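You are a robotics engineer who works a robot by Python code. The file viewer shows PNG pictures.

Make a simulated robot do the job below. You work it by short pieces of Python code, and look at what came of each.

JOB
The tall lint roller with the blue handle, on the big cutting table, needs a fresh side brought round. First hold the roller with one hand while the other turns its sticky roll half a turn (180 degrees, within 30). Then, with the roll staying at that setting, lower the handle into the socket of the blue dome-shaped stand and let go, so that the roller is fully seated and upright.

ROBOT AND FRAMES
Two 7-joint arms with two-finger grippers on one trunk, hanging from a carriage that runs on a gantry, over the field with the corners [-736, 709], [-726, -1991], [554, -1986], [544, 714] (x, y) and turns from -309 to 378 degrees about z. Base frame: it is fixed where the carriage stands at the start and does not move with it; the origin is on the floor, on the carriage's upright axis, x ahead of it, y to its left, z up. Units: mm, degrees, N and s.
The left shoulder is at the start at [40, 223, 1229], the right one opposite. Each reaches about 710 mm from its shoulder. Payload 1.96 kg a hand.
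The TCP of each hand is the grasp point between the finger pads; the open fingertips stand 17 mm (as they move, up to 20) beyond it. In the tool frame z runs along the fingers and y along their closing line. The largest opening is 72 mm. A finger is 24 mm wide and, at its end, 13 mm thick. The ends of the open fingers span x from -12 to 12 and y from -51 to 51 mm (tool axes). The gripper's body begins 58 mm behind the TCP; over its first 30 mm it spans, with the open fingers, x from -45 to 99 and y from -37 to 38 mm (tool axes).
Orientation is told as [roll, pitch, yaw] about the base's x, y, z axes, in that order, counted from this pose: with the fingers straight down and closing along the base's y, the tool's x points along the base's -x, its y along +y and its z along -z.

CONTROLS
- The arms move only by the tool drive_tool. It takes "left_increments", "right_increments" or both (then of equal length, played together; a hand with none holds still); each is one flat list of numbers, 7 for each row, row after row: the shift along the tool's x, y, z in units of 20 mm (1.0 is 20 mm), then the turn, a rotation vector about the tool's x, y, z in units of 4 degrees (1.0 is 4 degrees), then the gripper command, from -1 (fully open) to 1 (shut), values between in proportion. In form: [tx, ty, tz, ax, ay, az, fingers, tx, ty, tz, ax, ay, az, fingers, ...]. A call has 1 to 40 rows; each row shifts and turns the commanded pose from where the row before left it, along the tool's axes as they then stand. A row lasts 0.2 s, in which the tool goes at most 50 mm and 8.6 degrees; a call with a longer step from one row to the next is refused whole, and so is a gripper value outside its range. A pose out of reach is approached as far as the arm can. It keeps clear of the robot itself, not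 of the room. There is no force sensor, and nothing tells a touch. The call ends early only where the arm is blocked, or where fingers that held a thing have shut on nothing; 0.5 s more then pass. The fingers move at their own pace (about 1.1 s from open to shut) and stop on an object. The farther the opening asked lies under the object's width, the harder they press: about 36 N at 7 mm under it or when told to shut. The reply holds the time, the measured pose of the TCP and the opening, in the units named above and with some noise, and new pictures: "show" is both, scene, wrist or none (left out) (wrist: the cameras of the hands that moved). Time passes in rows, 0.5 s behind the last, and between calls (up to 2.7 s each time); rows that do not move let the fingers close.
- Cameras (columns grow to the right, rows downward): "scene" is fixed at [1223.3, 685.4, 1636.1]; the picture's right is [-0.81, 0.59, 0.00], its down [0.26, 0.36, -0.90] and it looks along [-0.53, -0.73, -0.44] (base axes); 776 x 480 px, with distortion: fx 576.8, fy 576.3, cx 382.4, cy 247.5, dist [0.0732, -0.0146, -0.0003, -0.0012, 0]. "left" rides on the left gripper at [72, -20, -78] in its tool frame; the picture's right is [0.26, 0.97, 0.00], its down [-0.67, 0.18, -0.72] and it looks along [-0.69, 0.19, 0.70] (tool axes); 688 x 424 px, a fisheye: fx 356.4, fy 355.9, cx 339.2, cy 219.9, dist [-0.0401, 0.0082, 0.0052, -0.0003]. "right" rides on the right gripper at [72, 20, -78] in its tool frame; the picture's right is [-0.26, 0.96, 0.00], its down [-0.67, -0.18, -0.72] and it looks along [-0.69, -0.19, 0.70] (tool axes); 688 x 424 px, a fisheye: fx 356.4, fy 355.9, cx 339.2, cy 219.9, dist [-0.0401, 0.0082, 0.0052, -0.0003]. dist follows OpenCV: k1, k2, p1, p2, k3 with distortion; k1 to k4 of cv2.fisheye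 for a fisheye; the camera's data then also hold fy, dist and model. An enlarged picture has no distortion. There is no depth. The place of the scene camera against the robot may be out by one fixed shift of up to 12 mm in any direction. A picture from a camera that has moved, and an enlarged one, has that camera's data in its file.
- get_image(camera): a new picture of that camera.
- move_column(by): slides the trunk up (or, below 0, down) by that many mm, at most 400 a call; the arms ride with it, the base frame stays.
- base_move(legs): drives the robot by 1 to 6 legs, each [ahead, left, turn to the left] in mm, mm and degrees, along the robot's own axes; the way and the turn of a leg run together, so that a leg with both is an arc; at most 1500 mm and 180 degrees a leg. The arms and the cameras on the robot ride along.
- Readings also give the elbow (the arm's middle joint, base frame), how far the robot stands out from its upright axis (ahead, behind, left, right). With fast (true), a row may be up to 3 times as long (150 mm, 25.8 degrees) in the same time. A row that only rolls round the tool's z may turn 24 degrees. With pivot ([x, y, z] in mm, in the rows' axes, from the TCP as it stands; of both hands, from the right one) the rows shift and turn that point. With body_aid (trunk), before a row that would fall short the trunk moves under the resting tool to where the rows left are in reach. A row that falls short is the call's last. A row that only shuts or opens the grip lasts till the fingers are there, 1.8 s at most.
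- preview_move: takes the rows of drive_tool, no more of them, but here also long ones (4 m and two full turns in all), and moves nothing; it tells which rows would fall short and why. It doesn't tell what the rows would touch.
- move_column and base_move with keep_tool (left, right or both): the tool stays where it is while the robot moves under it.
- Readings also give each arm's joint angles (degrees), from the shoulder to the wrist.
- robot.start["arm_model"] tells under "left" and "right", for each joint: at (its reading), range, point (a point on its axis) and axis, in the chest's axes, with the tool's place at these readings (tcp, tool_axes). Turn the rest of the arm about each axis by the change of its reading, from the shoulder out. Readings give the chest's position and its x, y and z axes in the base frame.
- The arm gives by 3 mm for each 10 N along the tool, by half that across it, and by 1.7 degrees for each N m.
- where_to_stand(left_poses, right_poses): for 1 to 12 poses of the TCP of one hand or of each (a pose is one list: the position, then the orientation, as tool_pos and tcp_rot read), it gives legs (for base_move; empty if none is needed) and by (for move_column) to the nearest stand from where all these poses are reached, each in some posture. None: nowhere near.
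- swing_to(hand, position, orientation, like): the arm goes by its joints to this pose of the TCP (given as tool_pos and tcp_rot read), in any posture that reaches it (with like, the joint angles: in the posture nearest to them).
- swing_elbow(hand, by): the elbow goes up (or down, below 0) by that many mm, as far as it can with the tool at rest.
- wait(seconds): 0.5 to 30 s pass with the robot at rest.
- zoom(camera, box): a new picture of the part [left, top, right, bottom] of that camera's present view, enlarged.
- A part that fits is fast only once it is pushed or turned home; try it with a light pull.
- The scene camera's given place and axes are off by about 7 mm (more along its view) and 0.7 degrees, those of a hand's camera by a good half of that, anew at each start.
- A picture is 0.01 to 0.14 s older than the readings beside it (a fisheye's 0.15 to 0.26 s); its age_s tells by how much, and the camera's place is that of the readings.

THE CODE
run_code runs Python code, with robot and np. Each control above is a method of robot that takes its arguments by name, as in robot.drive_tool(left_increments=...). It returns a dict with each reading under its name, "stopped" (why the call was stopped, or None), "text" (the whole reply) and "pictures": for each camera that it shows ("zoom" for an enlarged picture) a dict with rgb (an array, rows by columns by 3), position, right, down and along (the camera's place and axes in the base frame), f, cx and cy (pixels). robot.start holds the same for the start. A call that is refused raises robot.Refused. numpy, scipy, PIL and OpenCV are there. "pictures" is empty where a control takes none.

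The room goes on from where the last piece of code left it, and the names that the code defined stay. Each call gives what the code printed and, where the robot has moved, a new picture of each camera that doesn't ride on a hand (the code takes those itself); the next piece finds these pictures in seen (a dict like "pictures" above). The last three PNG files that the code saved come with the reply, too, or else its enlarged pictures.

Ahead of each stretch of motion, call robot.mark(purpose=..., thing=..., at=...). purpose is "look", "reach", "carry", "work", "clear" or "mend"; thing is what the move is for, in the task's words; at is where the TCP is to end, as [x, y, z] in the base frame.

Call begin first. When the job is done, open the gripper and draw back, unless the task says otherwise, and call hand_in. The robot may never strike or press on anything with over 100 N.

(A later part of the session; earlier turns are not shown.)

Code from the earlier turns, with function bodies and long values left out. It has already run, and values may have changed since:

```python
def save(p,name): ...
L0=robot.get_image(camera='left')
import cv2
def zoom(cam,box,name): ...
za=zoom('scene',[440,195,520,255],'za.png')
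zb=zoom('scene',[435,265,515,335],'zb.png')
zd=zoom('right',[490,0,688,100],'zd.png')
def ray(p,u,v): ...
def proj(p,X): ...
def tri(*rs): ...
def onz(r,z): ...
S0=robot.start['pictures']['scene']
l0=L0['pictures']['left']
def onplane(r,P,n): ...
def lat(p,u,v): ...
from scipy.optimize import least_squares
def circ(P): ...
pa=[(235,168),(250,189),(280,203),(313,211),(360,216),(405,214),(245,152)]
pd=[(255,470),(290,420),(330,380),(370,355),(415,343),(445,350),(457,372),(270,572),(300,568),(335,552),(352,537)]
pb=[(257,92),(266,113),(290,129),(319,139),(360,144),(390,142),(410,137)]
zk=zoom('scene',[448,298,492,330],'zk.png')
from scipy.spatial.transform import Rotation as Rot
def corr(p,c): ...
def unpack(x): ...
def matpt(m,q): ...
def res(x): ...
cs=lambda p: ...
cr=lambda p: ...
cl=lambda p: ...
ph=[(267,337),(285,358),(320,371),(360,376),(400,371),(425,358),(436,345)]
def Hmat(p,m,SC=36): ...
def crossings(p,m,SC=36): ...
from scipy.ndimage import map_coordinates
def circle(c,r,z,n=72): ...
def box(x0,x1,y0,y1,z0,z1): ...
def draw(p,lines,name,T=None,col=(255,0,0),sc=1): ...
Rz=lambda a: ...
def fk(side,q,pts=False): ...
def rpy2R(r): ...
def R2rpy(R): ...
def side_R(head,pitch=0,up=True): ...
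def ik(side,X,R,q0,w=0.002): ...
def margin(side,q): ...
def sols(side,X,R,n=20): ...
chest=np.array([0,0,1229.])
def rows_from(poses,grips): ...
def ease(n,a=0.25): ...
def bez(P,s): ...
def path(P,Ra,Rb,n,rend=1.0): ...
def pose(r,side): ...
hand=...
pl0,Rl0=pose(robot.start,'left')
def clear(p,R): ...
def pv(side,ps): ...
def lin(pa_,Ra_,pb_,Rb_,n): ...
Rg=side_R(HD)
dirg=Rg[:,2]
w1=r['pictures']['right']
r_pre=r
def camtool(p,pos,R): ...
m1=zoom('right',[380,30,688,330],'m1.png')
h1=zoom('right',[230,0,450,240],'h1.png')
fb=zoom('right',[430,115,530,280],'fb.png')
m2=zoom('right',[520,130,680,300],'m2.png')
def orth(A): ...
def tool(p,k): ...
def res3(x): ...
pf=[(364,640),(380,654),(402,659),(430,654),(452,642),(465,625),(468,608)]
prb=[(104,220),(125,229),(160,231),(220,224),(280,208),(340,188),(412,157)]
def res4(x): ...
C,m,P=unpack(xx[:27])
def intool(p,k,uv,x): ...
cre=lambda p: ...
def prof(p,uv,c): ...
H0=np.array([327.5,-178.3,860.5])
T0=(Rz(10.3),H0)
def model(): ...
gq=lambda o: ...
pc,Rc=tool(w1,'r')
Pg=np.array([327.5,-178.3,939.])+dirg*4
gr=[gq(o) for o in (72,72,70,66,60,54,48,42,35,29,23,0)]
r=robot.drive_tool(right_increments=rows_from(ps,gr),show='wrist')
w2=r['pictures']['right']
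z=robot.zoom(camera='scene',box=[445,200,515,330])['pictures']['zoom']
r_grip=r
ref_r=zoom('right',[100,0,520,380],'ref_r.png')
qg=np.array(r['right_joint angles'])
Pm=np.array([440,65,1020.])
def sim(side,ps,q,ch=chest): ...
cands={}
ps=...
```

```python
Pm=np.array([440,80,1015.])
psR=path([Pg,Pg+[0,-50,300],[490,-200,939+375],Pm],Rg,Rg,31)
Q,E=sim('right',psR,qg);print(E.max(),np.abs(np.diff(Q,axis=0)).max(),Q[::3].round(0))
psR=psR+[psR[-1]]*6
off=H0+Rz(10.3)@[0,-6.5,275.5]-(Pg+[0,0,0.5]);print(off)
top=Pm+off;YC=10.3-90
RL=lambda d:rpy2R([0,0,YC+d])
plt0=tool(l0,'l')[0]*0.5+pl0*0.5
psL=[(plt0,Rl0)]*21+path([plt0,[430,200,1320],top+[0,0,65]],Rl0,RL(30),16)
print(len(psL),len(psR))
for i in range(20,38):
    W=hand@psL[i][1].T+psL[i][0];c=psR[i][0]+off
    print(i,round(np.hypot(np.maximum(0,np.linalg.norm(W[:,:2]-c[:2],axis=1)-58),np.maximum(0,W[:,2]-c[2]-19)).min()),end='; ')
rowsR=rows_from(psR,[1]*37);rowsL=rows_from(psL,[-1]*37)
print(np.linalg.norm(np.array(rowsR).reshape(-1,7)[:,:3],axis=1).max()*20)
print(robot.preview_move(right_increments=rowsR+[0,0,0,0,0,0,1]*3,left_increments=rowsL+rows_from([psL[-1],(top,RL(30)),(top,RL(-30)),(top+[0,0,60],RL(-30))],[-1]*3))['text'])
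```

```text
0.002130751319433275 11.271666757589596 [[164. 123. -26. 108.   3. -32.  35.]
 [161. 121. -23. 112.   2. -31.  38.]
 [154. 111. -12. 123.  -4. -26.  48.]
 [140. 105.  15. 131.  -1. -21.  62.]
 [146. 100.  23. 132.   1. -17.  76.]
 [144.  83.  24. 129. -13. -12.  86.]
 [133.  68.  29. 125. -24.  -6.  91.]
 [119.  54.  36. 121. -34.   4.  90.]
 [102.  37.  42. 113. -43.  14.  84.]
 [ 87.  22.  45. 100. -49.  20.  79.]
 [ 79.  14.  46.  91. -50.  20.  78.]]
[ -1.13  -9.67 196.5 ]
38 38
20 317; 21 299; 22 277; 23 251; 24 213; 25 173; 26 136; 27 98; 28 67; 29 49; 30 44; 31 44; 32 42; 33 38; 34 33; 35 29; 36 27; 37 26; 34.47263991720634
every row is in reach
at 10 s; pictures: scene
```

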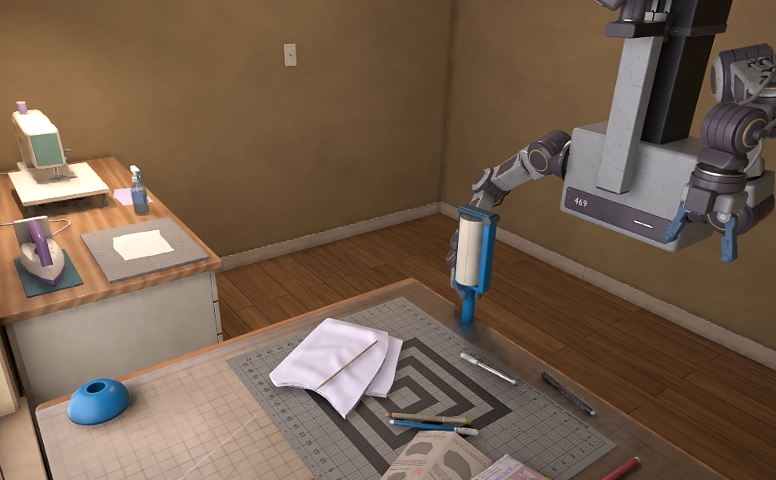

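```python
robot.mark(purpose='carry',thing='lint roller',at=Pm.tolist())
r=robot.drive_tool(right_increments=rowsR+[0,0,0,0,0,0,1]*3,left_increments=[0,0,0,0,0,0,-1]*3+rowsL,show='wrist');print(r['text'])
wl=r['pictures']['left'];wr=r['pictures']['right']
print(tool(wl,'l')[0],R2rpy(tool(wl,'l')[1]),psL[-1][0],tool(wr,'r')[0],np.degrees(Rot.from_matrix(tool(wr,'r')[1]@Rg.T).as_rotvec()))
T1=(T0[0],H0+tool(wr,'r')[0]-tool(w2,'r')[0])
draw(cl(wl),model(),'o1.png',T1,sc=2);draw(cr(wr),model(),'o2.png',T1,sc=1.5)
def zoomat(cam,p,X,half):
    u,v=proj(p,X)[0];h,w=p['rgb'].shape[:2]
    return robot.zoom(camera=cam,box=[int(max(0,u-half)),int(max(0,v-half)),int(min(w,u+half)),int(min(h,v+half))])['pictures']['zoom']
z=zoomat('scene',cs(S0),T1[1]+[0,0,170],100);draw(cs(z),model(),'o3.png',T1,sc=2);
```

```text
clock: 18.3
left_tool_pos: [438.3, 69.3, 1275.9]
left_tcp_rot: [-0.1, 0.2, -49.7]
left_opening: 71.8
left_joint angles: [145.7, -8.4, 11.1, 55.5, -47.3, -89.3, 11.5]
left_elbow: [203.0, 181.2, 1428.7]
right_tool_pos: [438.1, 79.1, 1016.0]
right_tcp_rot: [173.3, 89.9, 48.4]
right_opening: 0.0
right_joint angles: [78.7, 14.0, 46.8, 90.3, -50.3, 20.4, 78.0]
right_elbow: [286.7, -268.1, 1160.2]
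left joints allow a turn about the tool's z of: [220.0, -220.0]
right joints allow a turn about the tool's z of: [150.0, -280.0]
trunk travel left (down, up): [-632.0, 208.0]
robot x, y, heading: [-0.9, 0.0, 0.1]
stands out: [486.0, 94.0, 280.0, 336.0]
chest position: [-0.8, -0.7, 1228.2]
chest axes: [[1.0, 0.0, -0.0001], [0.0, 1.0, 0.0], [0.0001, 0.0, 1.0]]
[ 438.46   70.67 1276.46] [ -0.02   0.35 -49.6 ] [ 438.87   70.33 1276.5 ] [ 436.84   80.33 1015.19] [0.17 0.07 0.1 ]
at 18 s; pictures: scene, o1.png, o2.png, o3.png
```

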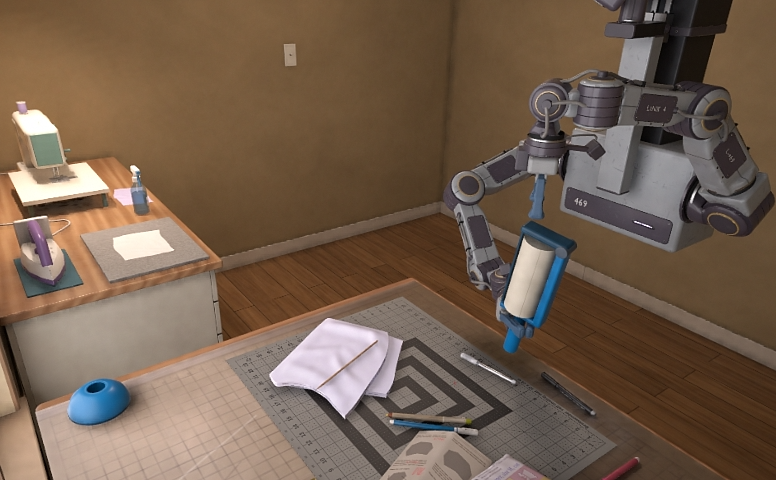

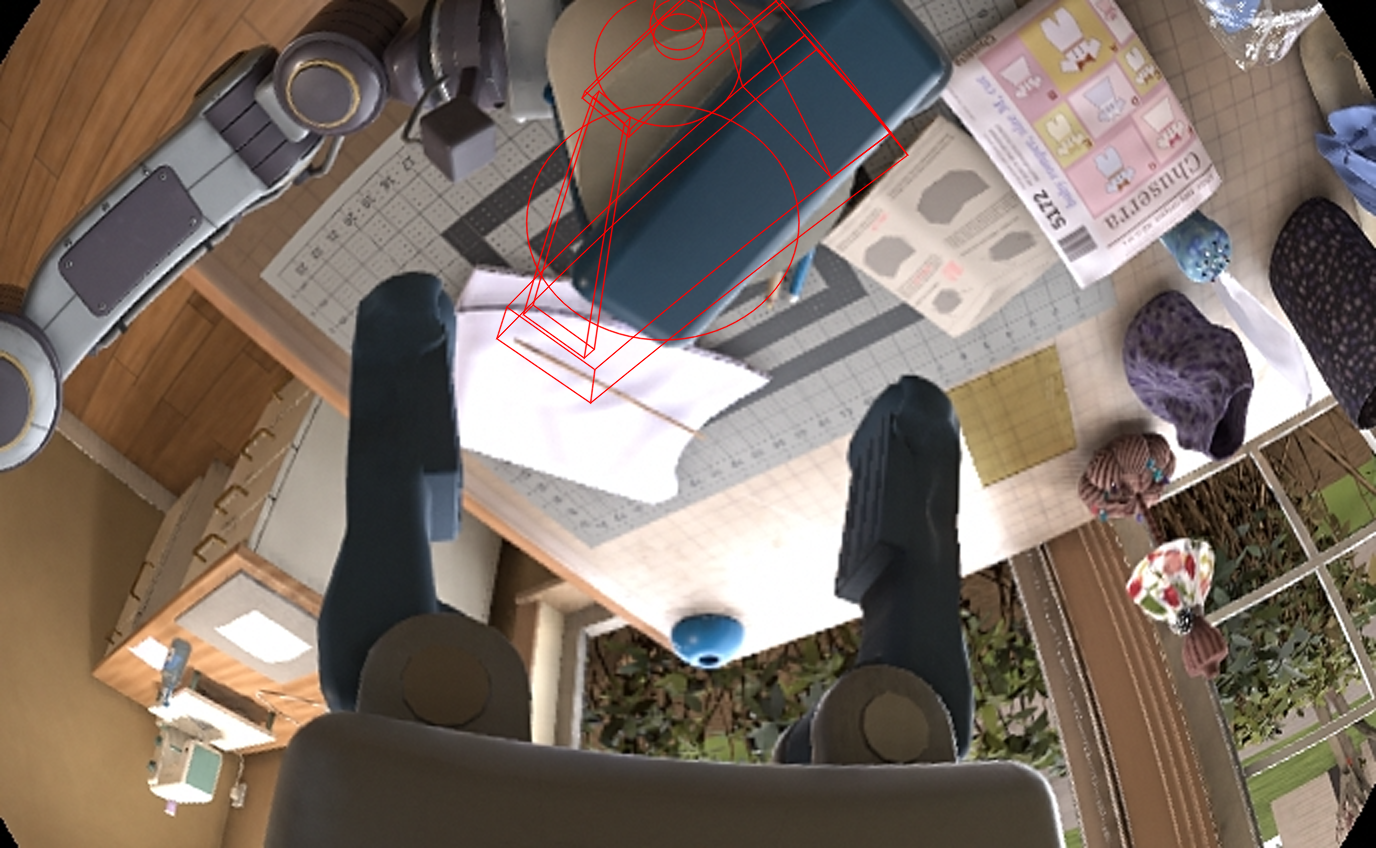

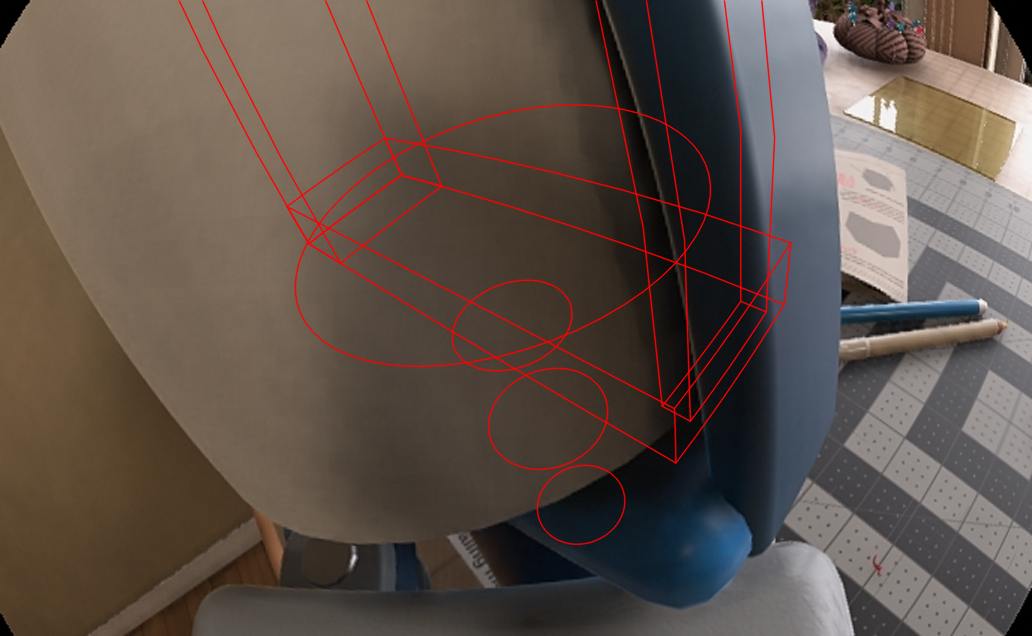

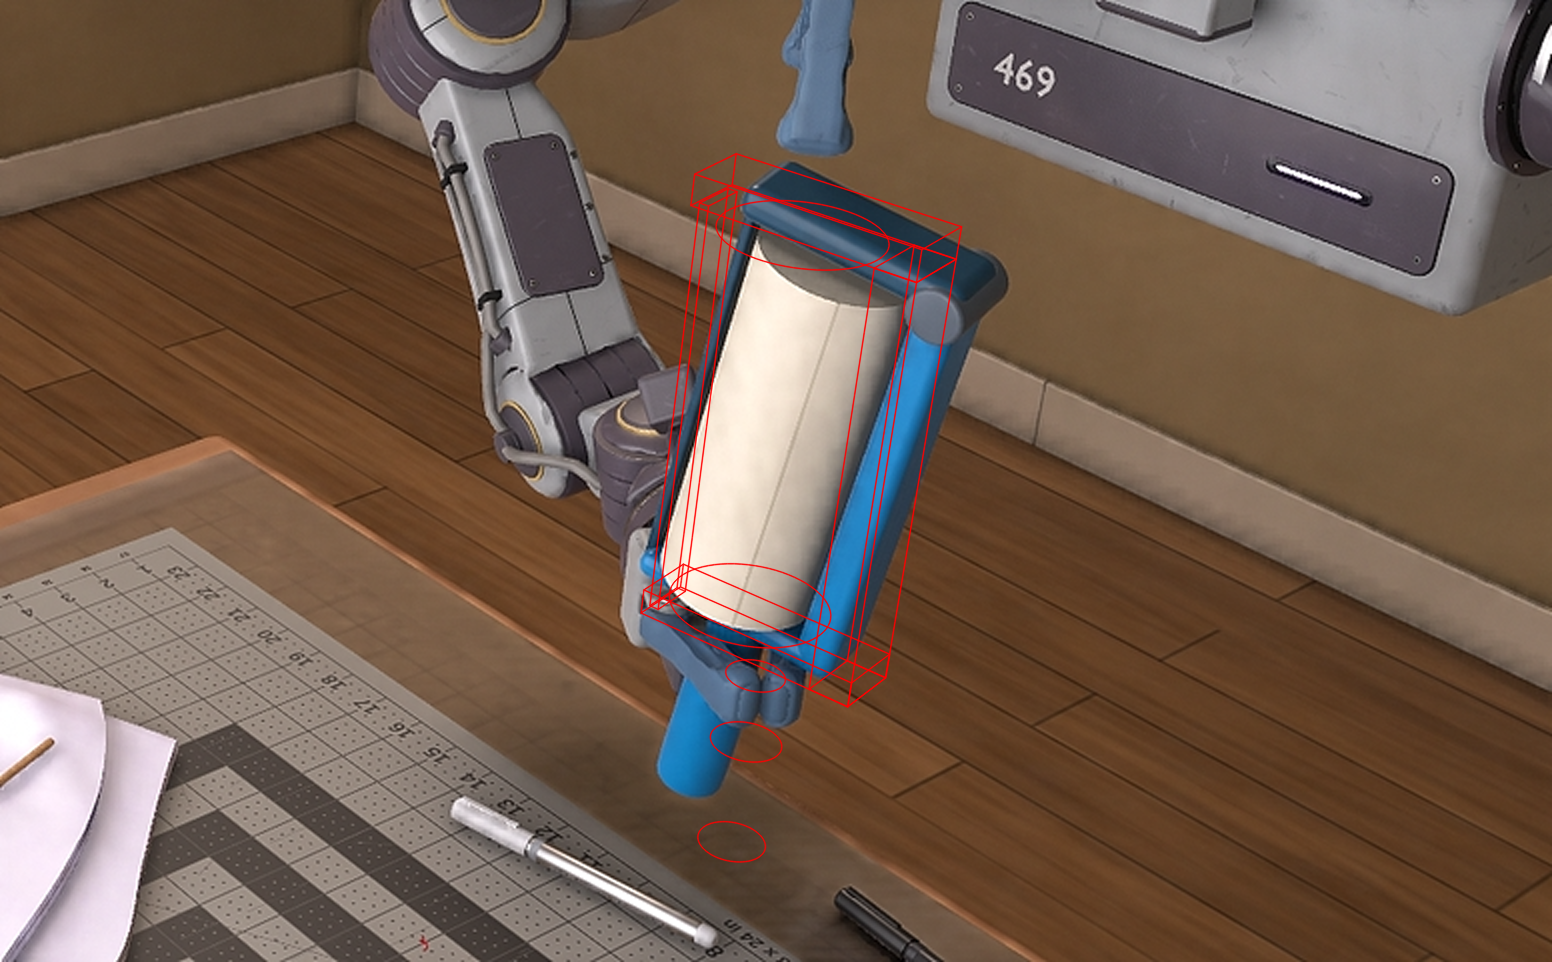

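```python
s1=zoom('scene',[485,295,550,360],'s1.png')
s2=zoom('scene',[510,212,585,272],'s2.png')
t1=zoom('left',[250,0,500,190],'t1.png')
```

```text
at 18 s; pictures: s1.png, s2.png, t1.png
```

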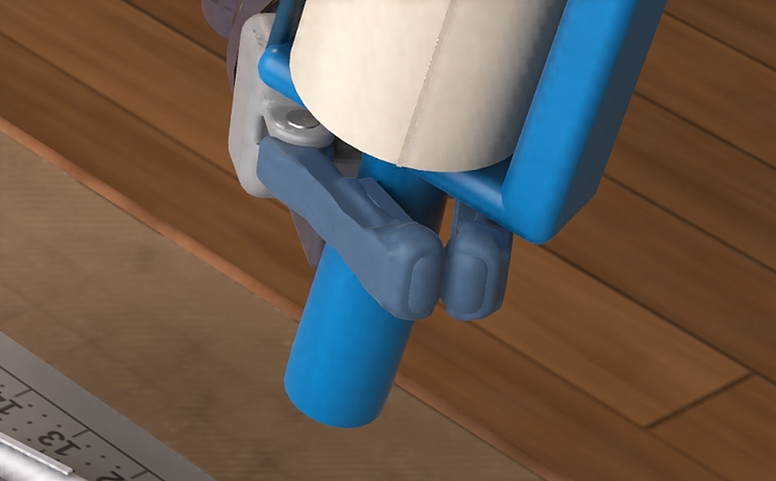

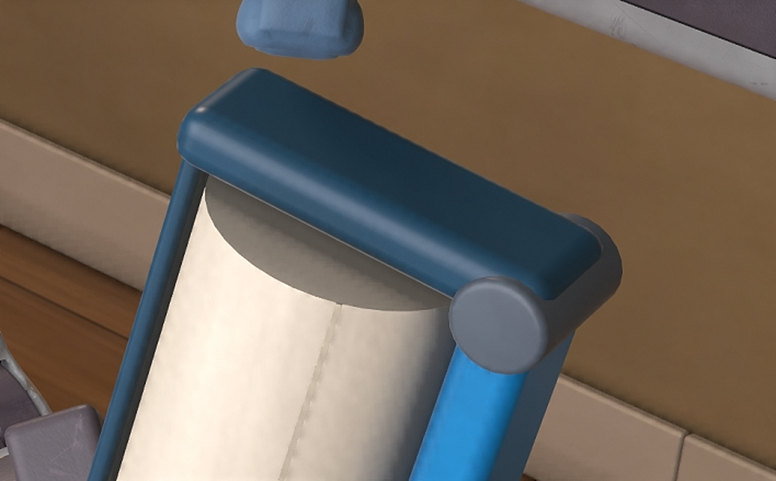

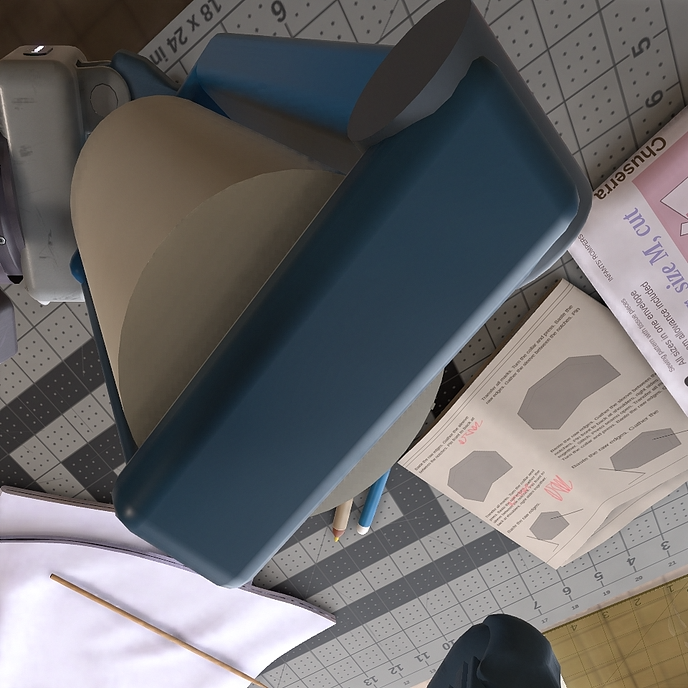

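```python
t2=zoom('right',[140,280,540,424],'t2.png')
draw(cr(ref_r),model(),'o1.png',T0,sc=1.5)
print([intool(ref_r,'r',uv,x) for uv,x in [((333,464),7.7),((357,497),-7.7),((335,441),7.7),((370,440),-7.7)]])
t3=zoom('left',[220,0,400,40],'t3.png')
```

```text
[array([  7.7, -15.9, -23.2]), array([ -7.7, -16.4, -21.9]), array([  7.7, -16.3, -16.8]), array([ -7.7, -14.2,  -4.5])]
at 18 s; pictures: t2.png, o1.png, t3.png
```

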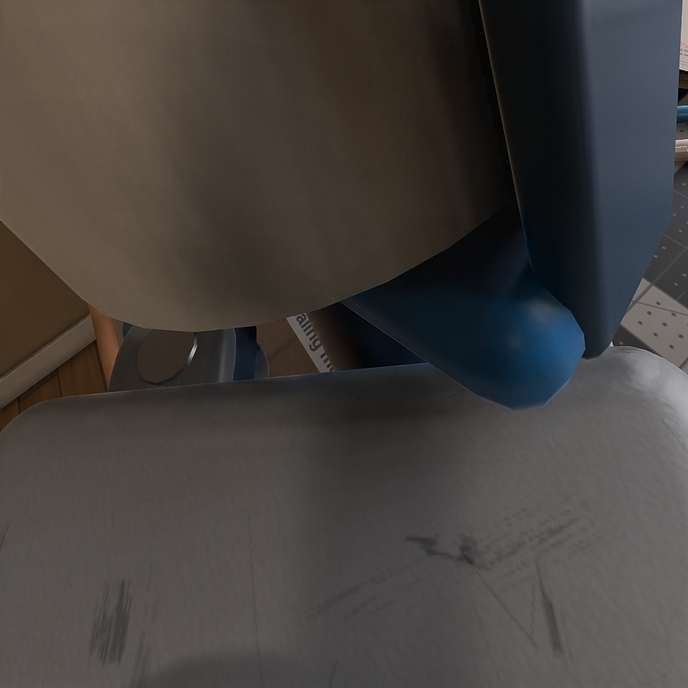

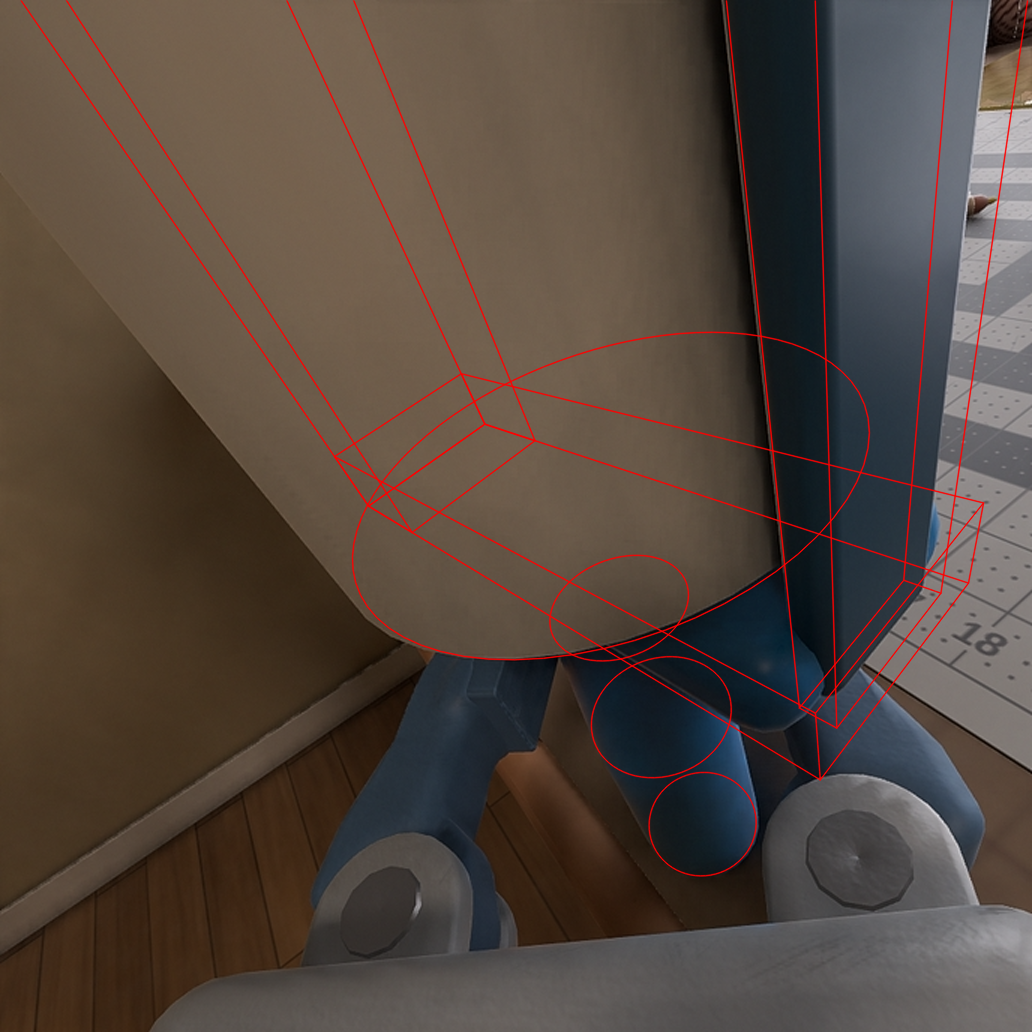

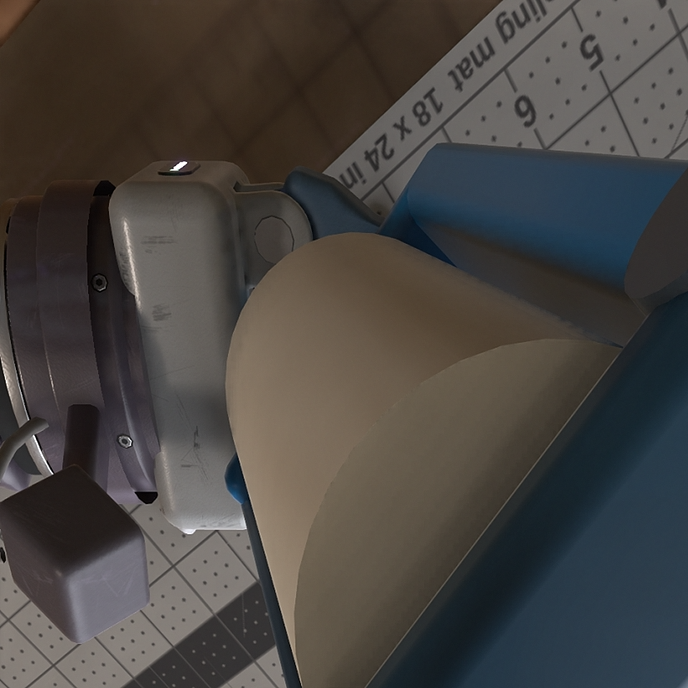

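```python
RR=31.7;OY=-6.7
FEAT={'top':circle((0,OY),RR,275.5,181),'bot':circle((0,OY),RR,112.5,181),'foot':circle((0,0),13.9,0.3,181)}
def segd(L,u):
    a=L[:-1];b=L[1:];d=b-a;t=np.clip(((u-a)*d).sum(1)/((d*d).sum(1)+1e-12),0,1);c=a+d*t[:,None];e=np.linalg.norm(u-c,axis=1);i=e.argmin()
    n=np.array([-d[i,1],d[i,0]])/np.linalg.norm(d[i]);return (u-c[i])@n,n,i
def X2T(x): return (Rot.from_rotvec(np.radians([x[3],x[4],0])).as_matrix()@Rz(x[5]),np.array(x[:3]))
def snap(p,u,n,w=4):
    s=np.arange(-w,w+.01,.25);tt=np.array([-n[1],n[0]]);g=cv2.GaussianBlur(p['rgb'].astype('f4'),(0,0),0.8)
    v=np.mean([[map_coordinates(g[:,:,c],(u+k*tt+s[:,None]*n).T[::-1],order=1) for c in range(3)] for k in(-2,-1,0,1,2)],0)
    d=np.linalg.norm(v[:,4:]-v[:,:-4],axis=0);return u+n*s[2+d.argmax()]
def fitpose(OB,PO,x0,prior=None):
    OB=[(p,f,[np.array(u,float) for u in us]) for p,f,us in OB]
    def rs(x):
        R,t=X2T(x);o=[]
        for p,f,us in OB:
            W=FEAT[f]@R.T+t;L=proj(p,W)
            for u in us:
                e,n,i=segd(L,u);o.append(e*((W[i]-p['position'])@p['along'])/p['f'])
        for p,X,u in PO:
            W=R@np.array(X,float)+t;o+=list((proj(p,W)[0]-u)*((W-p['position'])@p['along'])/p['f'])
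        if prior is not None:o+=list((x-np.array(x0))*prior)
        return np.array(o)
    s=least_squares(rs,x0);R,t=X2T(s.x)
    OB=[(p,f,[snap(p,u,segd(proj(p,FEAT[f]@R.T+t),u)[1]) for u in us]) for p,f,us in OB]
    s=least_squares(rs,s.x,loss='soft_l1',f_scale=0.5);return s.x,s.fun
# hinge end-face centre in the roller's frame, from the start pictures
def local(p,uv,T,x):
    o,d=ray(p,*uv);o=T[0].T@(o-T[1]);d=T[0].T@d;return o+d*(x-o[0])/d[0]
x_0,f_=fitpose([(cs(za),'top',pa),(cs(zb),'bot',pb),(cs(zk),'foot',ph),(cr(zd),'top',pd),(cr(h1),'bot',prb),(cr(h1),'foot',pf)],[],[*H0,0,0,10.3],[0,0,0,0,0,1]);print(x_0,f_.std())
for hx_ in (16,17,18,19): print(local(cs(za),(441,214),X2T(x_0),hx_),local(cr(zd),(550,324),X2T(x_0),-hx_))
OB=[(cs(s2),'top',[(205,200),(220,237),(255,270),(300,293),(360,308),(410,311),(440,307)]),
    (cs(s1),'bot',[(291,65),(302,100),(335,137),(380,161),(430,171),(480,169),(505,159)]),
    (cs(s1),'foot',[(285,385),(295,408),(320,423),(348,428),(370,421)]),
    (cl(t1),'top',[(128,420),(118,365),(128,305),(165,240),(225,190),(290,169),(330,171),(432,410),(400,460),(360,493),(325,511)]),
    (cl(t1),'bot',[(71,200),(80,155),(110,115),(150,97),(180,98)]),
    (cr(t2),'bot',[(100,311),(140,326),(200,331),(270,321),(340,300),(420,264),(500,214)])]
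PO=[(cs(s2),(17.5,39,282),(496,325)),(cl(t1),(-17.5,39,282),(410,70))]
x1,f_=fitpose(OB,PO,[410,30,945,-12,8,10]);print(x1,f_.round(1))
T1=X2T(x1);print('axis',T1[0][:,2],'tilt',np.degrees(np.arccos(T1[0][2,2])))
draw(cl(t1),model(),'o1.png',T1,sc=1.5);draw(cs(z),model(),'o2.png',T1,sc=2);
pr_,Rr_=tool(wr,'r')
for h in (0,60,70,80,90,97): print(h,Rr_.T@(T1[0]@[0,0,h]+T1[1]-pr_))
```

```text
[ 327.7  -177.62  860.12   -0.28   -0.18   10.3 ] 0.7692135587820341
[ 16.    35.01 281.02] [-16.    41.64 278.61]
[ 17.    35.65 281.51] [-17.    38.73 281.36]
[ 18.    36.29 282.  ] [-18.    35.82 284.12]
[ 19.    36.93 282.49] [-19.    32.9  286.87]
[414.59  34.89 936.99 -12.62   3.09  12.  ] [ 1.7  0.4 -0.3 -0.8 -1.1 -1.3 -1.4  0.9  0.6  0.3  0.1  0.   0.1  0.3  0.3  0.3  0.2  0.1  0.  -0.8 -0.8 -0.7 -0.4  0.7  1.6  2.3  3.3  3.2  2.4  1.9 -1.5
 -0.5  1.3  3.1  4.   1.5  1.1  0.8  0.5  0.4  0.3  0.4  1.6  2.2  0.2  1.1]
axis [0.05 0.22 0.97] tilt 12.990377556829005
0 [-78.09   7.96 -50.14]
60 [-19.66   2.93 -37.46]
70 [ -9.93   2.1  -35.34]
80 [ -0.19   1.26 -33.23]
90 [  9.55   0.42 -31.12]
97 [ 16.37  -0.16 -29.64]
at 18 s; pictures: o1.png, o2.png
```

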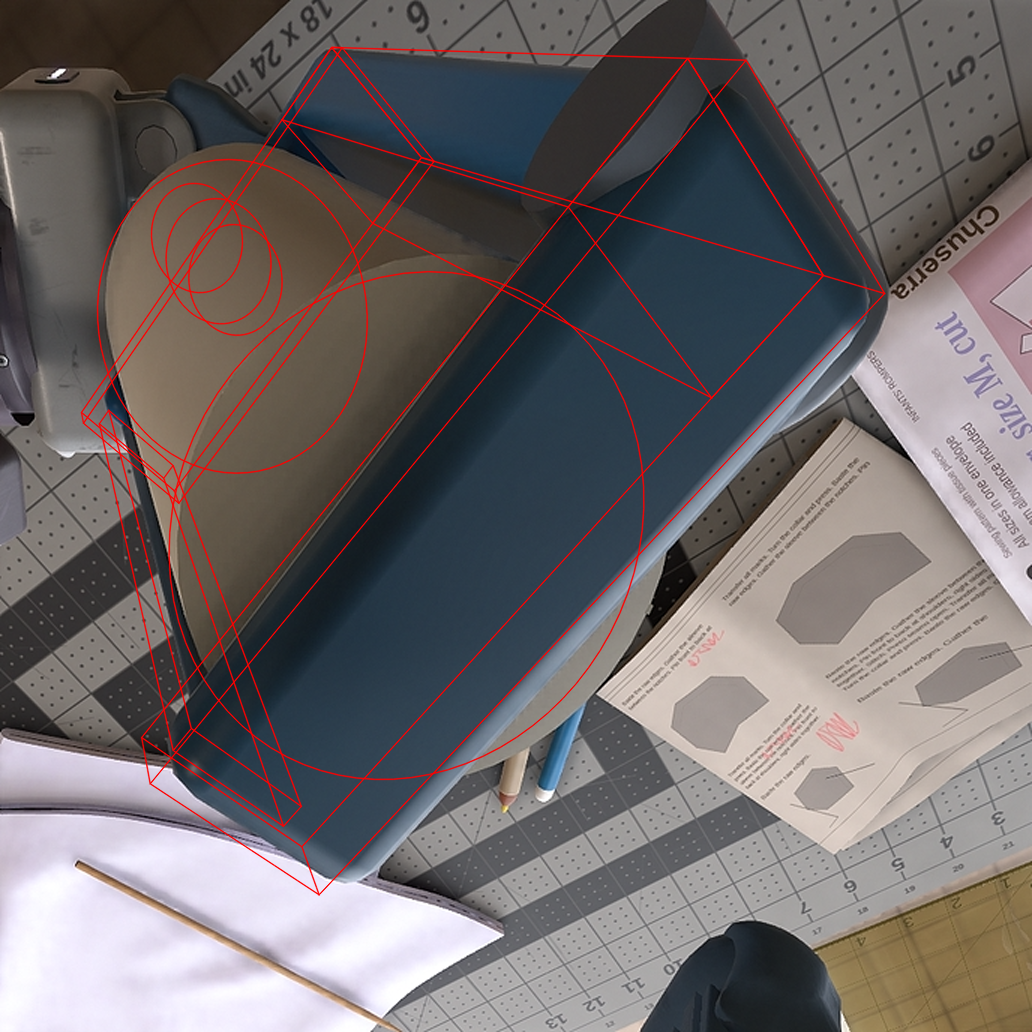

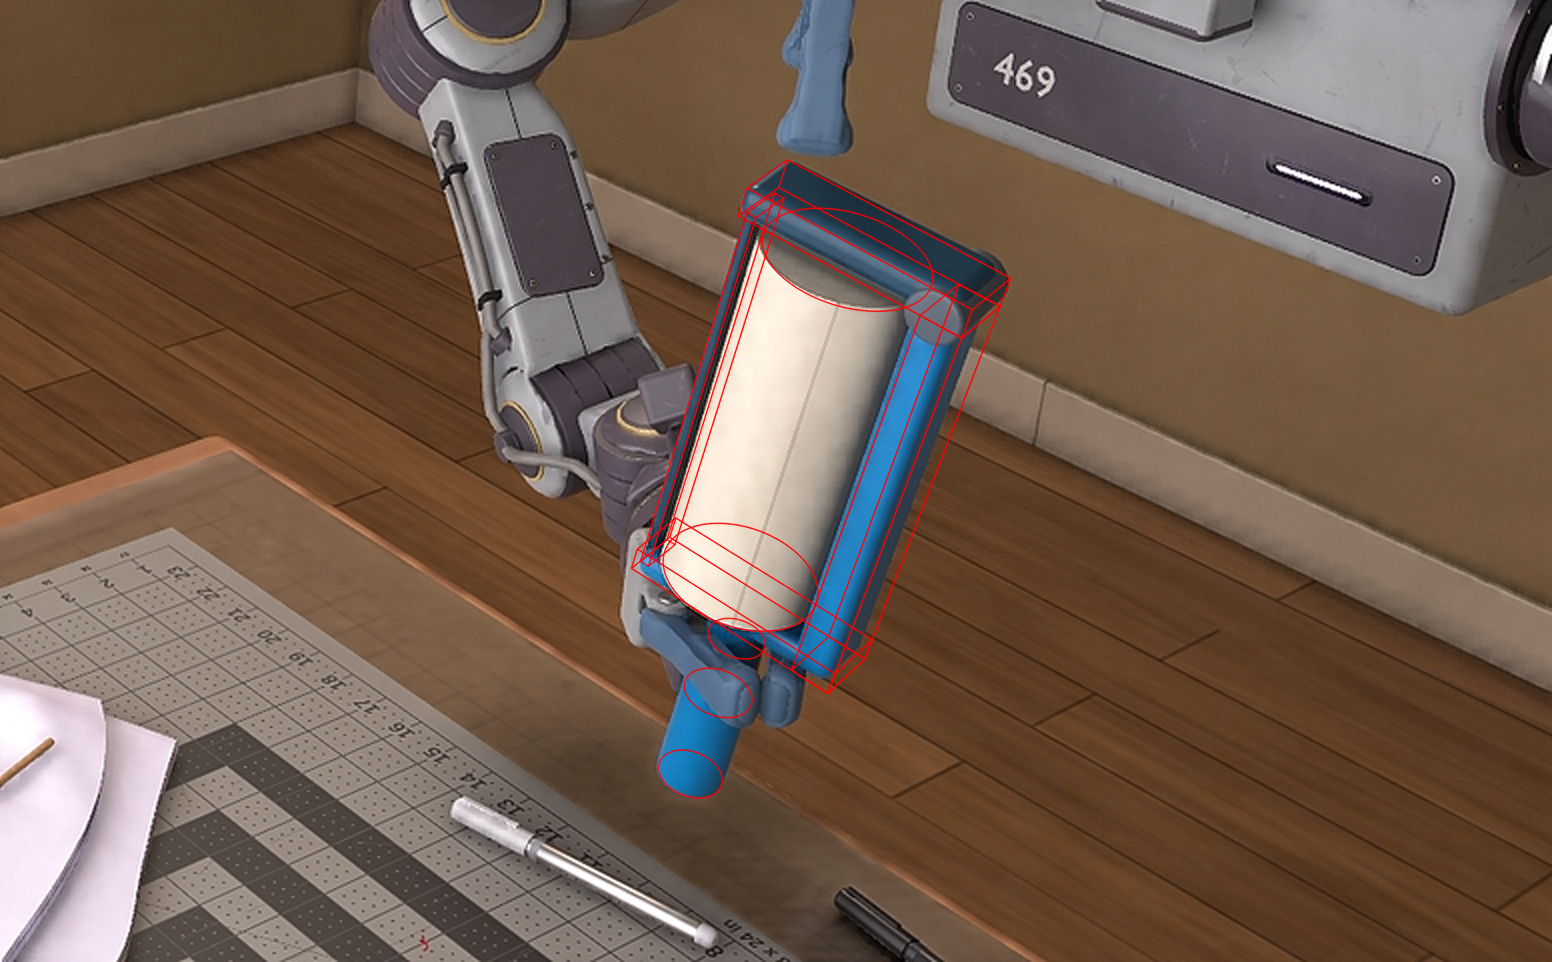

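```python
print(r['stopped'],r_pre['clock'],r_grip['clock'],r['clock'],ref_r['age_s'],w2['age_s'])
def rectify(p,SC=36):
    xs,ys=np.meshgrid(np.arange(26*SC),np.arange(20*SC));a=25-xs/SC;b=ys/SC-1
    c,s=np.cos(np.radians(m[3])),np.sin(np.radians(m[3]));X=b*m[4];Y=-a*m[4]
    W=np.stack([m[0]+c*X-s*Y,m[1]+s*X+c*Y,np.full(X.shape,m[2])],-1).reshape(-1,3)
    uv=proj(p,W).astype('f4');uv[(W-p['position'])@p['along']<10]=-100;uv=uv.reshape(*xs.shape,2)
    return cv2.remap(p['rgb'],uv[...,0],uv[...,1],cv2.INTER_CUBIC)
def cross2(p,SC=36,th=0.62):
    g=rectify(p,SC).astype('f4').mean(2)
    k=np.arange(-8,9);T=-np.maximum(np.exp(-k[:,None]**2/2),np.exp(-k[None]**2/2)).astype('f4');out=[]
    for a in range(25):
        for b in range(19):
            x,y=(25-a)*SC,(b+1)*SC;w=g[y-20:y+21,x-20:x+21]
            if w.min()<5: continue
            s=cv2.matchTemplate(w,T,cv2.TM_CCOEFF_NORMED);j,i=np.unravel_index(s.argmax(),s.shape)
            if s.max()<th or not(0<i<24 and 0<j<24): continue
            dx=0.5*(s[j,i-1]-s[j,i+1])/(s[j,i-1]-2*s[j,i]+s[j,i+1]);dy=0.5*(s[j-1,i]-s[j+1,i])/(s[j-1,i]-2*s[j,i]+s[j+1,i])
            out.append((matpt(m,(a,b,0,0)),proj(p,matpt(m,(a-(i-12+dx)/SC,b+(j-12+dy)/SC,0,0)))[0]))
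    return out
def register(pics,k):
    e=np.zeros(6)
    for it in range(2):
        GG=[(p,cross2(corr(p,C[k]+e))) for p in pics]
        def f(e):
            o=[((proj(corr(p,C[k]+e),[w for w,_ in g])-np.array([u for _,u in g]))/0.3).ravel() for p,g in GG if g]
            return np.concatenate(o+[e/[2,2,2,.3,.3,.3]])
        s=least_squares(f,e,loss='cauchy',f_scale=2);e=s.x
    print('reg',k,[len(g) for _,g in GG],e,'med',np.median(np.abs(s.fun))*0.3);return e
def tool2(p,k,e):
    # true tool pose from the registered camera
    q=corr(p,C[k]+e);q0=corr(p,C[k]);t_,R=tool(p,k)
    D=np.stack([q['right'],q['down'],q['along']],1)@np.linalg.inv(np.stack([q0['right'],q0['down'],q0['along']],1))
    return q['position']+D@(t_-q0['position']),orth(D@R)
e1=register([m1,h1,m2,fb],'r');e2=register([w2,ref_r],'r')
pfr=[(440,565),(455,578),(472,584),(490,578),(501,564),(504,548)];pbr=[(246,415),(275,433),(320,439),(370,436),(420,424),(470,404),(512,380)]
for nm,p,e,a_,b_ in (('before',h1,e1,pf,prb),('gripped',ref_r,e2,pfr,pbr)):
    q=corr(p,C['r']+e);x_,f_=fitpose([(q,'foot',a_),(q,'bot',b_)],[],[*H0,0,0,10.3],[0,0,5,0,0,5]);t_,R_=tool2(p,'r',e);T_=X2T(x_)
    print(nm,x_,f_.std(),'tool',t_,tool(p,'r')[0],'neck in tool',R_.T@(T_[0]@[0,0,79]+T_[1]-t_))
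mz=robot.zoom(camera='left',box=[130,60,560,280])['pictures']['zoom'];mz2=robot.zoom(camera='right',box=[540,190,688,420])['pictures']['zoom']
eL=register([t1,t3,mz],'l');eR=register([wr,mz2],'r')
print('L',tool2(t1,'l',eL)[0],R2rpy(tool2(t1,'l',eL)[1]),tool(t1,'l')[0],tool(wl,'l')[0]);print('R',tool2(t2,'r',eR)[0],tool(t2,'r')[0],tool(wr,'r')[0])
```

```text
None 5.5 9.7 18.3 0.203 0.203
reg r [49, 11, 23, 2] [-0.04  0.12 -0.95  0.15 -0.04  0.01] med 0.15960908200017346
reg r [20, 2] [ 0.51  0.23  0.69  0.11 -0.06 -0.06] med 0.03218926967412017
before [ 327.53 -177.97  860.5    -0.58   -0.14   10.3 ] 0.10999841482694835 tool [ 286.15 -242.84  937.58] [ 286.38 -242.33  936.78] neck in tool [ 1.96 -3.62 77.44]
gripped [ 328.11 -178.68  860.5    -0.13   -0.41   10.3 ] 0.07611819692760216 tool [ 330.08 -174.89  939.4 ] [ 329.62 -175.13  939.99] neck in tool [ 0.09 -0.03 -4.42]
reg l [29, 3, 122] [-0.78  1.64  2.16 -0.1  -0.07 -0.03] med 0.08924574090829651
reg r [25, 5] [-11.42   3.36   2.57   0.36   1.01  -0.25] med 0.4174211279292308
L [ 440.27   68.3  1276.26] [ -0.07   0.23 -49.64] [ 438.46   70.67 1276.46] [ 438.46   70.67 1276.46]
R [ 428.38   86.03 1014.16] [ 436.84   80.33 1015.19] [ 436.84   80.33 1015.19]
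at 18 s; pictures: 103_zoom.png, 104_zoom.png
```

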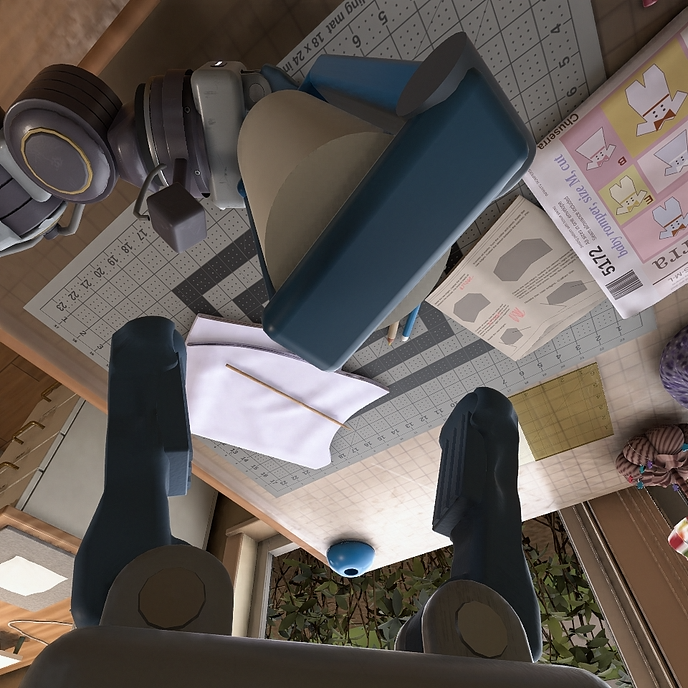

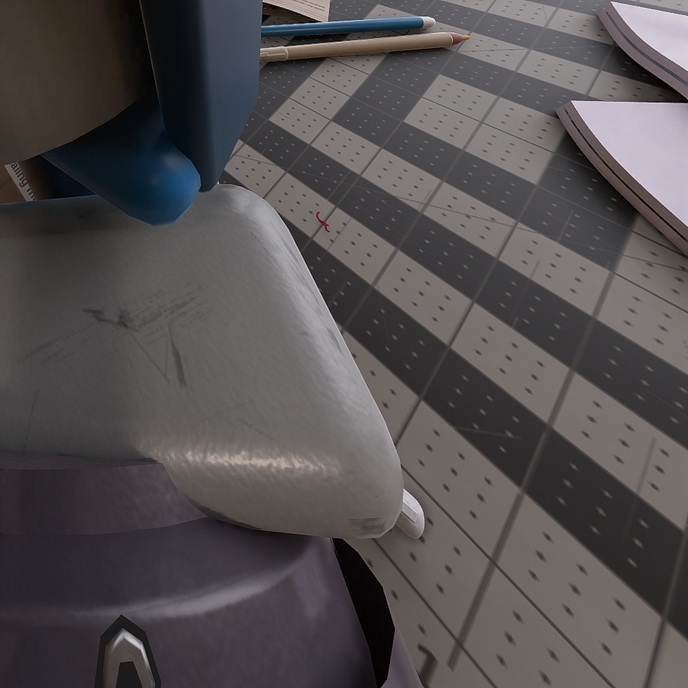

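```python
import os
print(L0['taken'],L0['text']);g_=robot.get_image(camera='scene');print(g_['taken'],g_['text'])
print(sorted([f for f in os.listdir('.') if f[0].isdigit()])[-40:])
clL=lambda p:corr(p,C['l']+eL)
OB=[(cs(s2),'top',[(205,200),(220,237),(255,270),(300,293),(360,308),(410,311),(440,307)]),
    (cs(s1),'bot',[(291,65),(302,100),(335,137),(380,161),(430,171),(480,169),(505,159)]),
    (cs(s1),'foot',[(285,385),(295,408),(320,423),(348,428),(370,421)]),
    (clL(t1),'top',[(128,420),(118,365),(128,305),(165,240),(225,190),(290,169),(330,171),(432,410),(400,460),(360,493),(325,511)]),
    (clL(t1),'bot',[(71,200),(80,155),(110,115),(150,97),(180,98)])]
PO=[(cs(s2),(17.6,36.5,282),(496,325)),(clL(t1),(-17.6,36.5,282),(410,70))]
x1,f_=fitpose(OB,PO,x1);print(x1,f_.round(1));T1=X2T(x1)
def seam(p,uv,T):
    o,d=ray(p,*uv);o=T[0].T@(o-T[1])-[0,OY,0];d=T[0].T@d
    a=d[:2]@d[:2];b=o[:2]@d[:2];c=o[:2]@o[:2]-RR**2;t=(-b-np.sqrt(max(0,b*b-a*c)))/a;X=o+d*t
    return round(float(np.degrees(np.arctan2(X[1],X[0]))),1),round(float(X[2]))
print('seam start',seam(cs(za),(313,211),X2T(x_0)),seam(cs(zb),(319,139),X2T(x_0)),'now',seam(cs(s2),(341,305),T1),seam(cs(s1),(403,165),T1))
draw(clL(t1),model(),'o1.png',T1,sc=1.5);
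```

```text
taken
 taken
[]
[416.03  36.26 938.1  -12.31   3.05  13.64] [ 0.8  0.2 -0.1 -0.2 -0.2 -0.3 -0.2  0.6  0.4  0.3  0.2  0.2  0.4  0.6  0.4  0.2  0.1 -0.1 -0.2  0.9  0.6  0.3 -0.1  0.   0.1  0.2  1.5  1.9  1.6  1.7  0.7
  0.4  0.5  0.5  0.6 -0.3 -0.3 -0.5  0.9]
seam start (16.7, 276) (18.6, 112) now (25.4, 275) (27.0, 113)
at 18 s; pictures: o1.png
```

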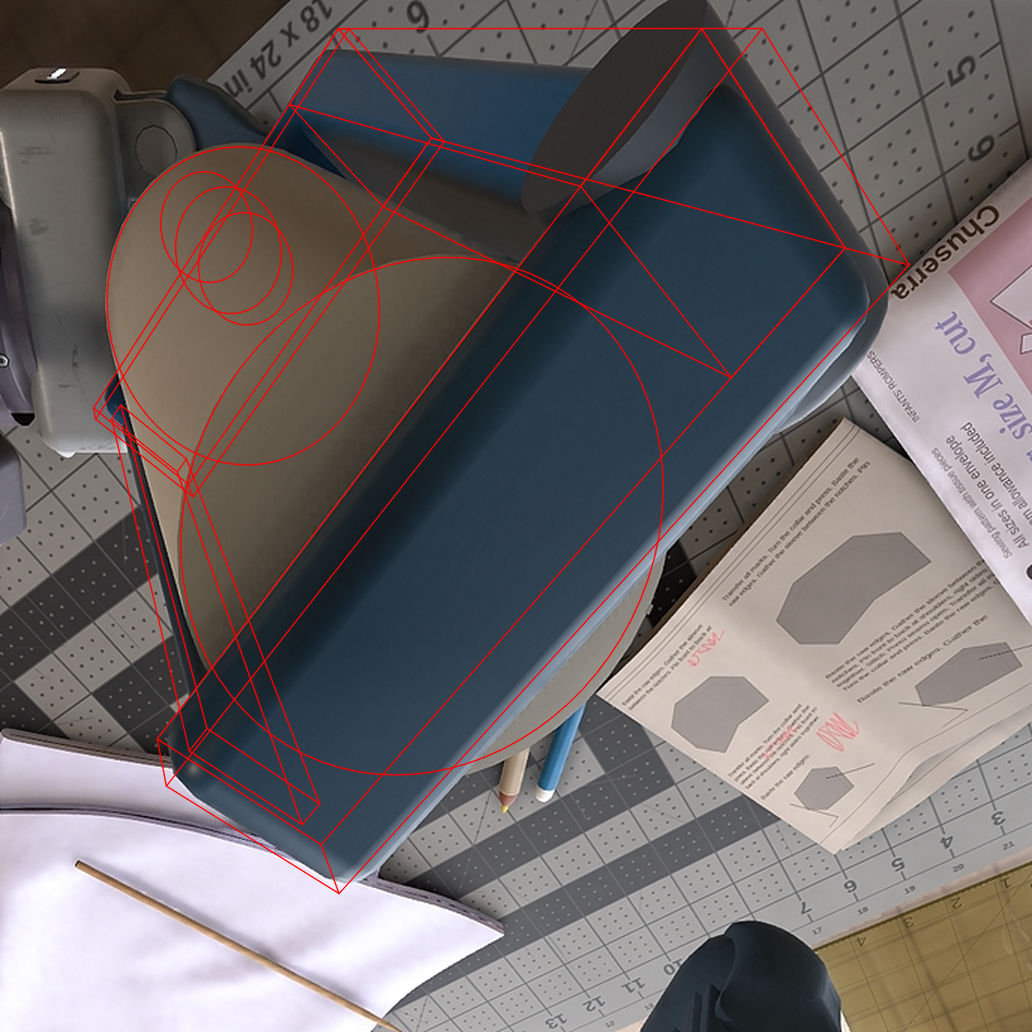

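```python
def model():
    return [circle((0,0),13.9,0),circle((0,0),14.3,50),circle((0,0),11.8,82),circle((0,OY),RR,112.5),circle((0,OY),RR,275.5)]+box(-14,14,-45,45,279,292)+box(-14,14,-45,45,97,108)+box(-14,14,29,45,97,279)+box(-9,9,-46,-42,100,279)
qL=np.array(r['left_joint angles']);qR=np.array(r['right_joint angles'])
pL,RLn=tool2(t1,'l',eL)
GL=(np.array([0,48.5,205.]),np.stack([[0,0,1.],[-1.,0,0],[0,-1.,0]],1));print(np.linalg.det(GL[1]))
def Lpose(T): return T[0]@GL[0]+T[1],T[0]@GL[1]
pG,RG=Lpose(T1);dG=RG[:,2];print(pG,dG)
handd=np.array([[x,s*y,z] for x in(-12,0,12) for s in(-1,1) for z,ys in((19,(40,48)),(6,(37,53)),(-8,(33,49)),(-22,(29,45)),(-40,(24,42)),(-58,(0,15,38))) for y in ys]+[[x,y,z] for x in(-45,-20,10,40,70,99) for y in(-40,0,40) for z in(-58,-85,-115)]+[[x,y,z] for x in(-55,0,55) for y in(-55,0,55) for z in(-150,-220)],float)
def clr(p,R,T):
    W=(handd@R.T+p-T[1])@T[0]
    d1=np.linalg.norm(np.maximum(0,np.abs(W-[0,0,195])-[18,48,99]),axis=1)
    d2=np.hypot(np.maximum(0,np.linalg.norm(W[:,:2]-[0,OY],axis=1)-RR),np.maximum(0,np.abs(W[:,2]-194)-82))
    return round(float(min(d1.min(),d2.min())))
def pathv(PP,Ra,rv,n,rend=1.0):
    nr=int(round(n*rend));sr=np.r_[ease(nr,0.15),np.ones(n-nr)]
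    return [(bez(PP,s),Rot.from_rotvec(rv*u).as_matrix()@Ra) for s,u in zip(ease(n),sr)]
rv=Rot.from_matrix(RG@RLn.T).as_rotvec();an=np.linalg.norm(rv);print(np.degrees(an),rv/an)
PP=[pL,[430,290,1310],pG-dG*210+[0,0,40],pG-dG*62]
opts=[]
for v in (rv,rv/an*(an-2*np.pi)):
    ps=pathv(PP,RLn,v,28,0.95);opts.append(ps);Q,E=sim('left',ps+[(pG,RG)],qL);print(E.max().round(1));print(Q[::4].round(0),Q[-1].round(0));print([clr(*a,T1) for a in ps]);print(pv('left',ps+[(pG,RG)]))
```

```text
1.0
[ 415.17  126.07 1128.65] [ 0.24 -0.95  0.19]
167.12817430783363 [-0.32  0.71  0.63]
0.0
[[ 146.   -8.   11.   56.  -47.  -89.   12.]
 [ 140.    1.   21.   52.  -37. -100.   13.]
 [ 133.   20.   31.   53.  -21. -112.   16.]
 [ 127.   36.   36.   58.   -6. -114.   20.]
 [ 117.   52.   47.   67.   11. -107.   24.]
 [  84.   67.   88.   79.   30.  -89.   32.]
 [  32.   69.  134.   99.    6.  -61.   68.]
 [  27.   68.  137.  104.    1.  -51.   74.]] [ 35.  59. 133. 106.   7. -40.  71.]
[27, 27, 27, 29, 34, 40, 41, 48, 54, 54, 55, 58, 61, 65, 70, 74, 80, 84, 86, 86, 84, 79, 74, 68, 63, 57, 53, 50, 49]
left hand would fall short: row 7, 8, 9, 10, 11, 12, 13, 14 (row 7: the arm would meet the robot's body; short by 22.0 mm and 7.0 degrees; another posture of the arm reaches the last pose; with body_aid the robot looks for a place from which the rows are in reach)
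126.4
[[ 146.   -8.   11.   56.  -47.  -89.   12.]
 [ 158.  -21.  -13.   71.  -59.  -66.   -3.]
 [ 170.  -23.  -22.  102.  -39.  -35.  -62.]
 [ 170.  -23.  -38.  138.  -52.   18. -118.]
 [ 151.   -1.  -50.  138.  -84.   24. -172.]
 [ 117.   57.    7.   76.  -84.  -39. -172.]
 [  42.   33.  143.   50.  -84. -115. -172.]
 [  46.   31.  138.   51.  -84. -115. -172.]] [  56.   21.  129.   39.  -84. -115. -172.]
[27, 26, 23, 22, 23, 22, 20, 19, 31, 51, 70, 86, 88, 88, 87, 86, 85, 85, 85, 84, 82, 78, 73, 68, 63, 58, 53, 50, 49]
left hand would fall short: row 15, 16, 17, 18, 19, 20, 21, 22, 23, 24, 25, 26, 27, 28, 29 (row 15: joint 4, 7 at its end (1 is at the shoulder); short by 12.0 mm and 7.0 degrees; another posture of the arm reaches the last pose; with body_aid the robot looks for a place from which the rows are in reach)
at 18 s; pictures: scene
```

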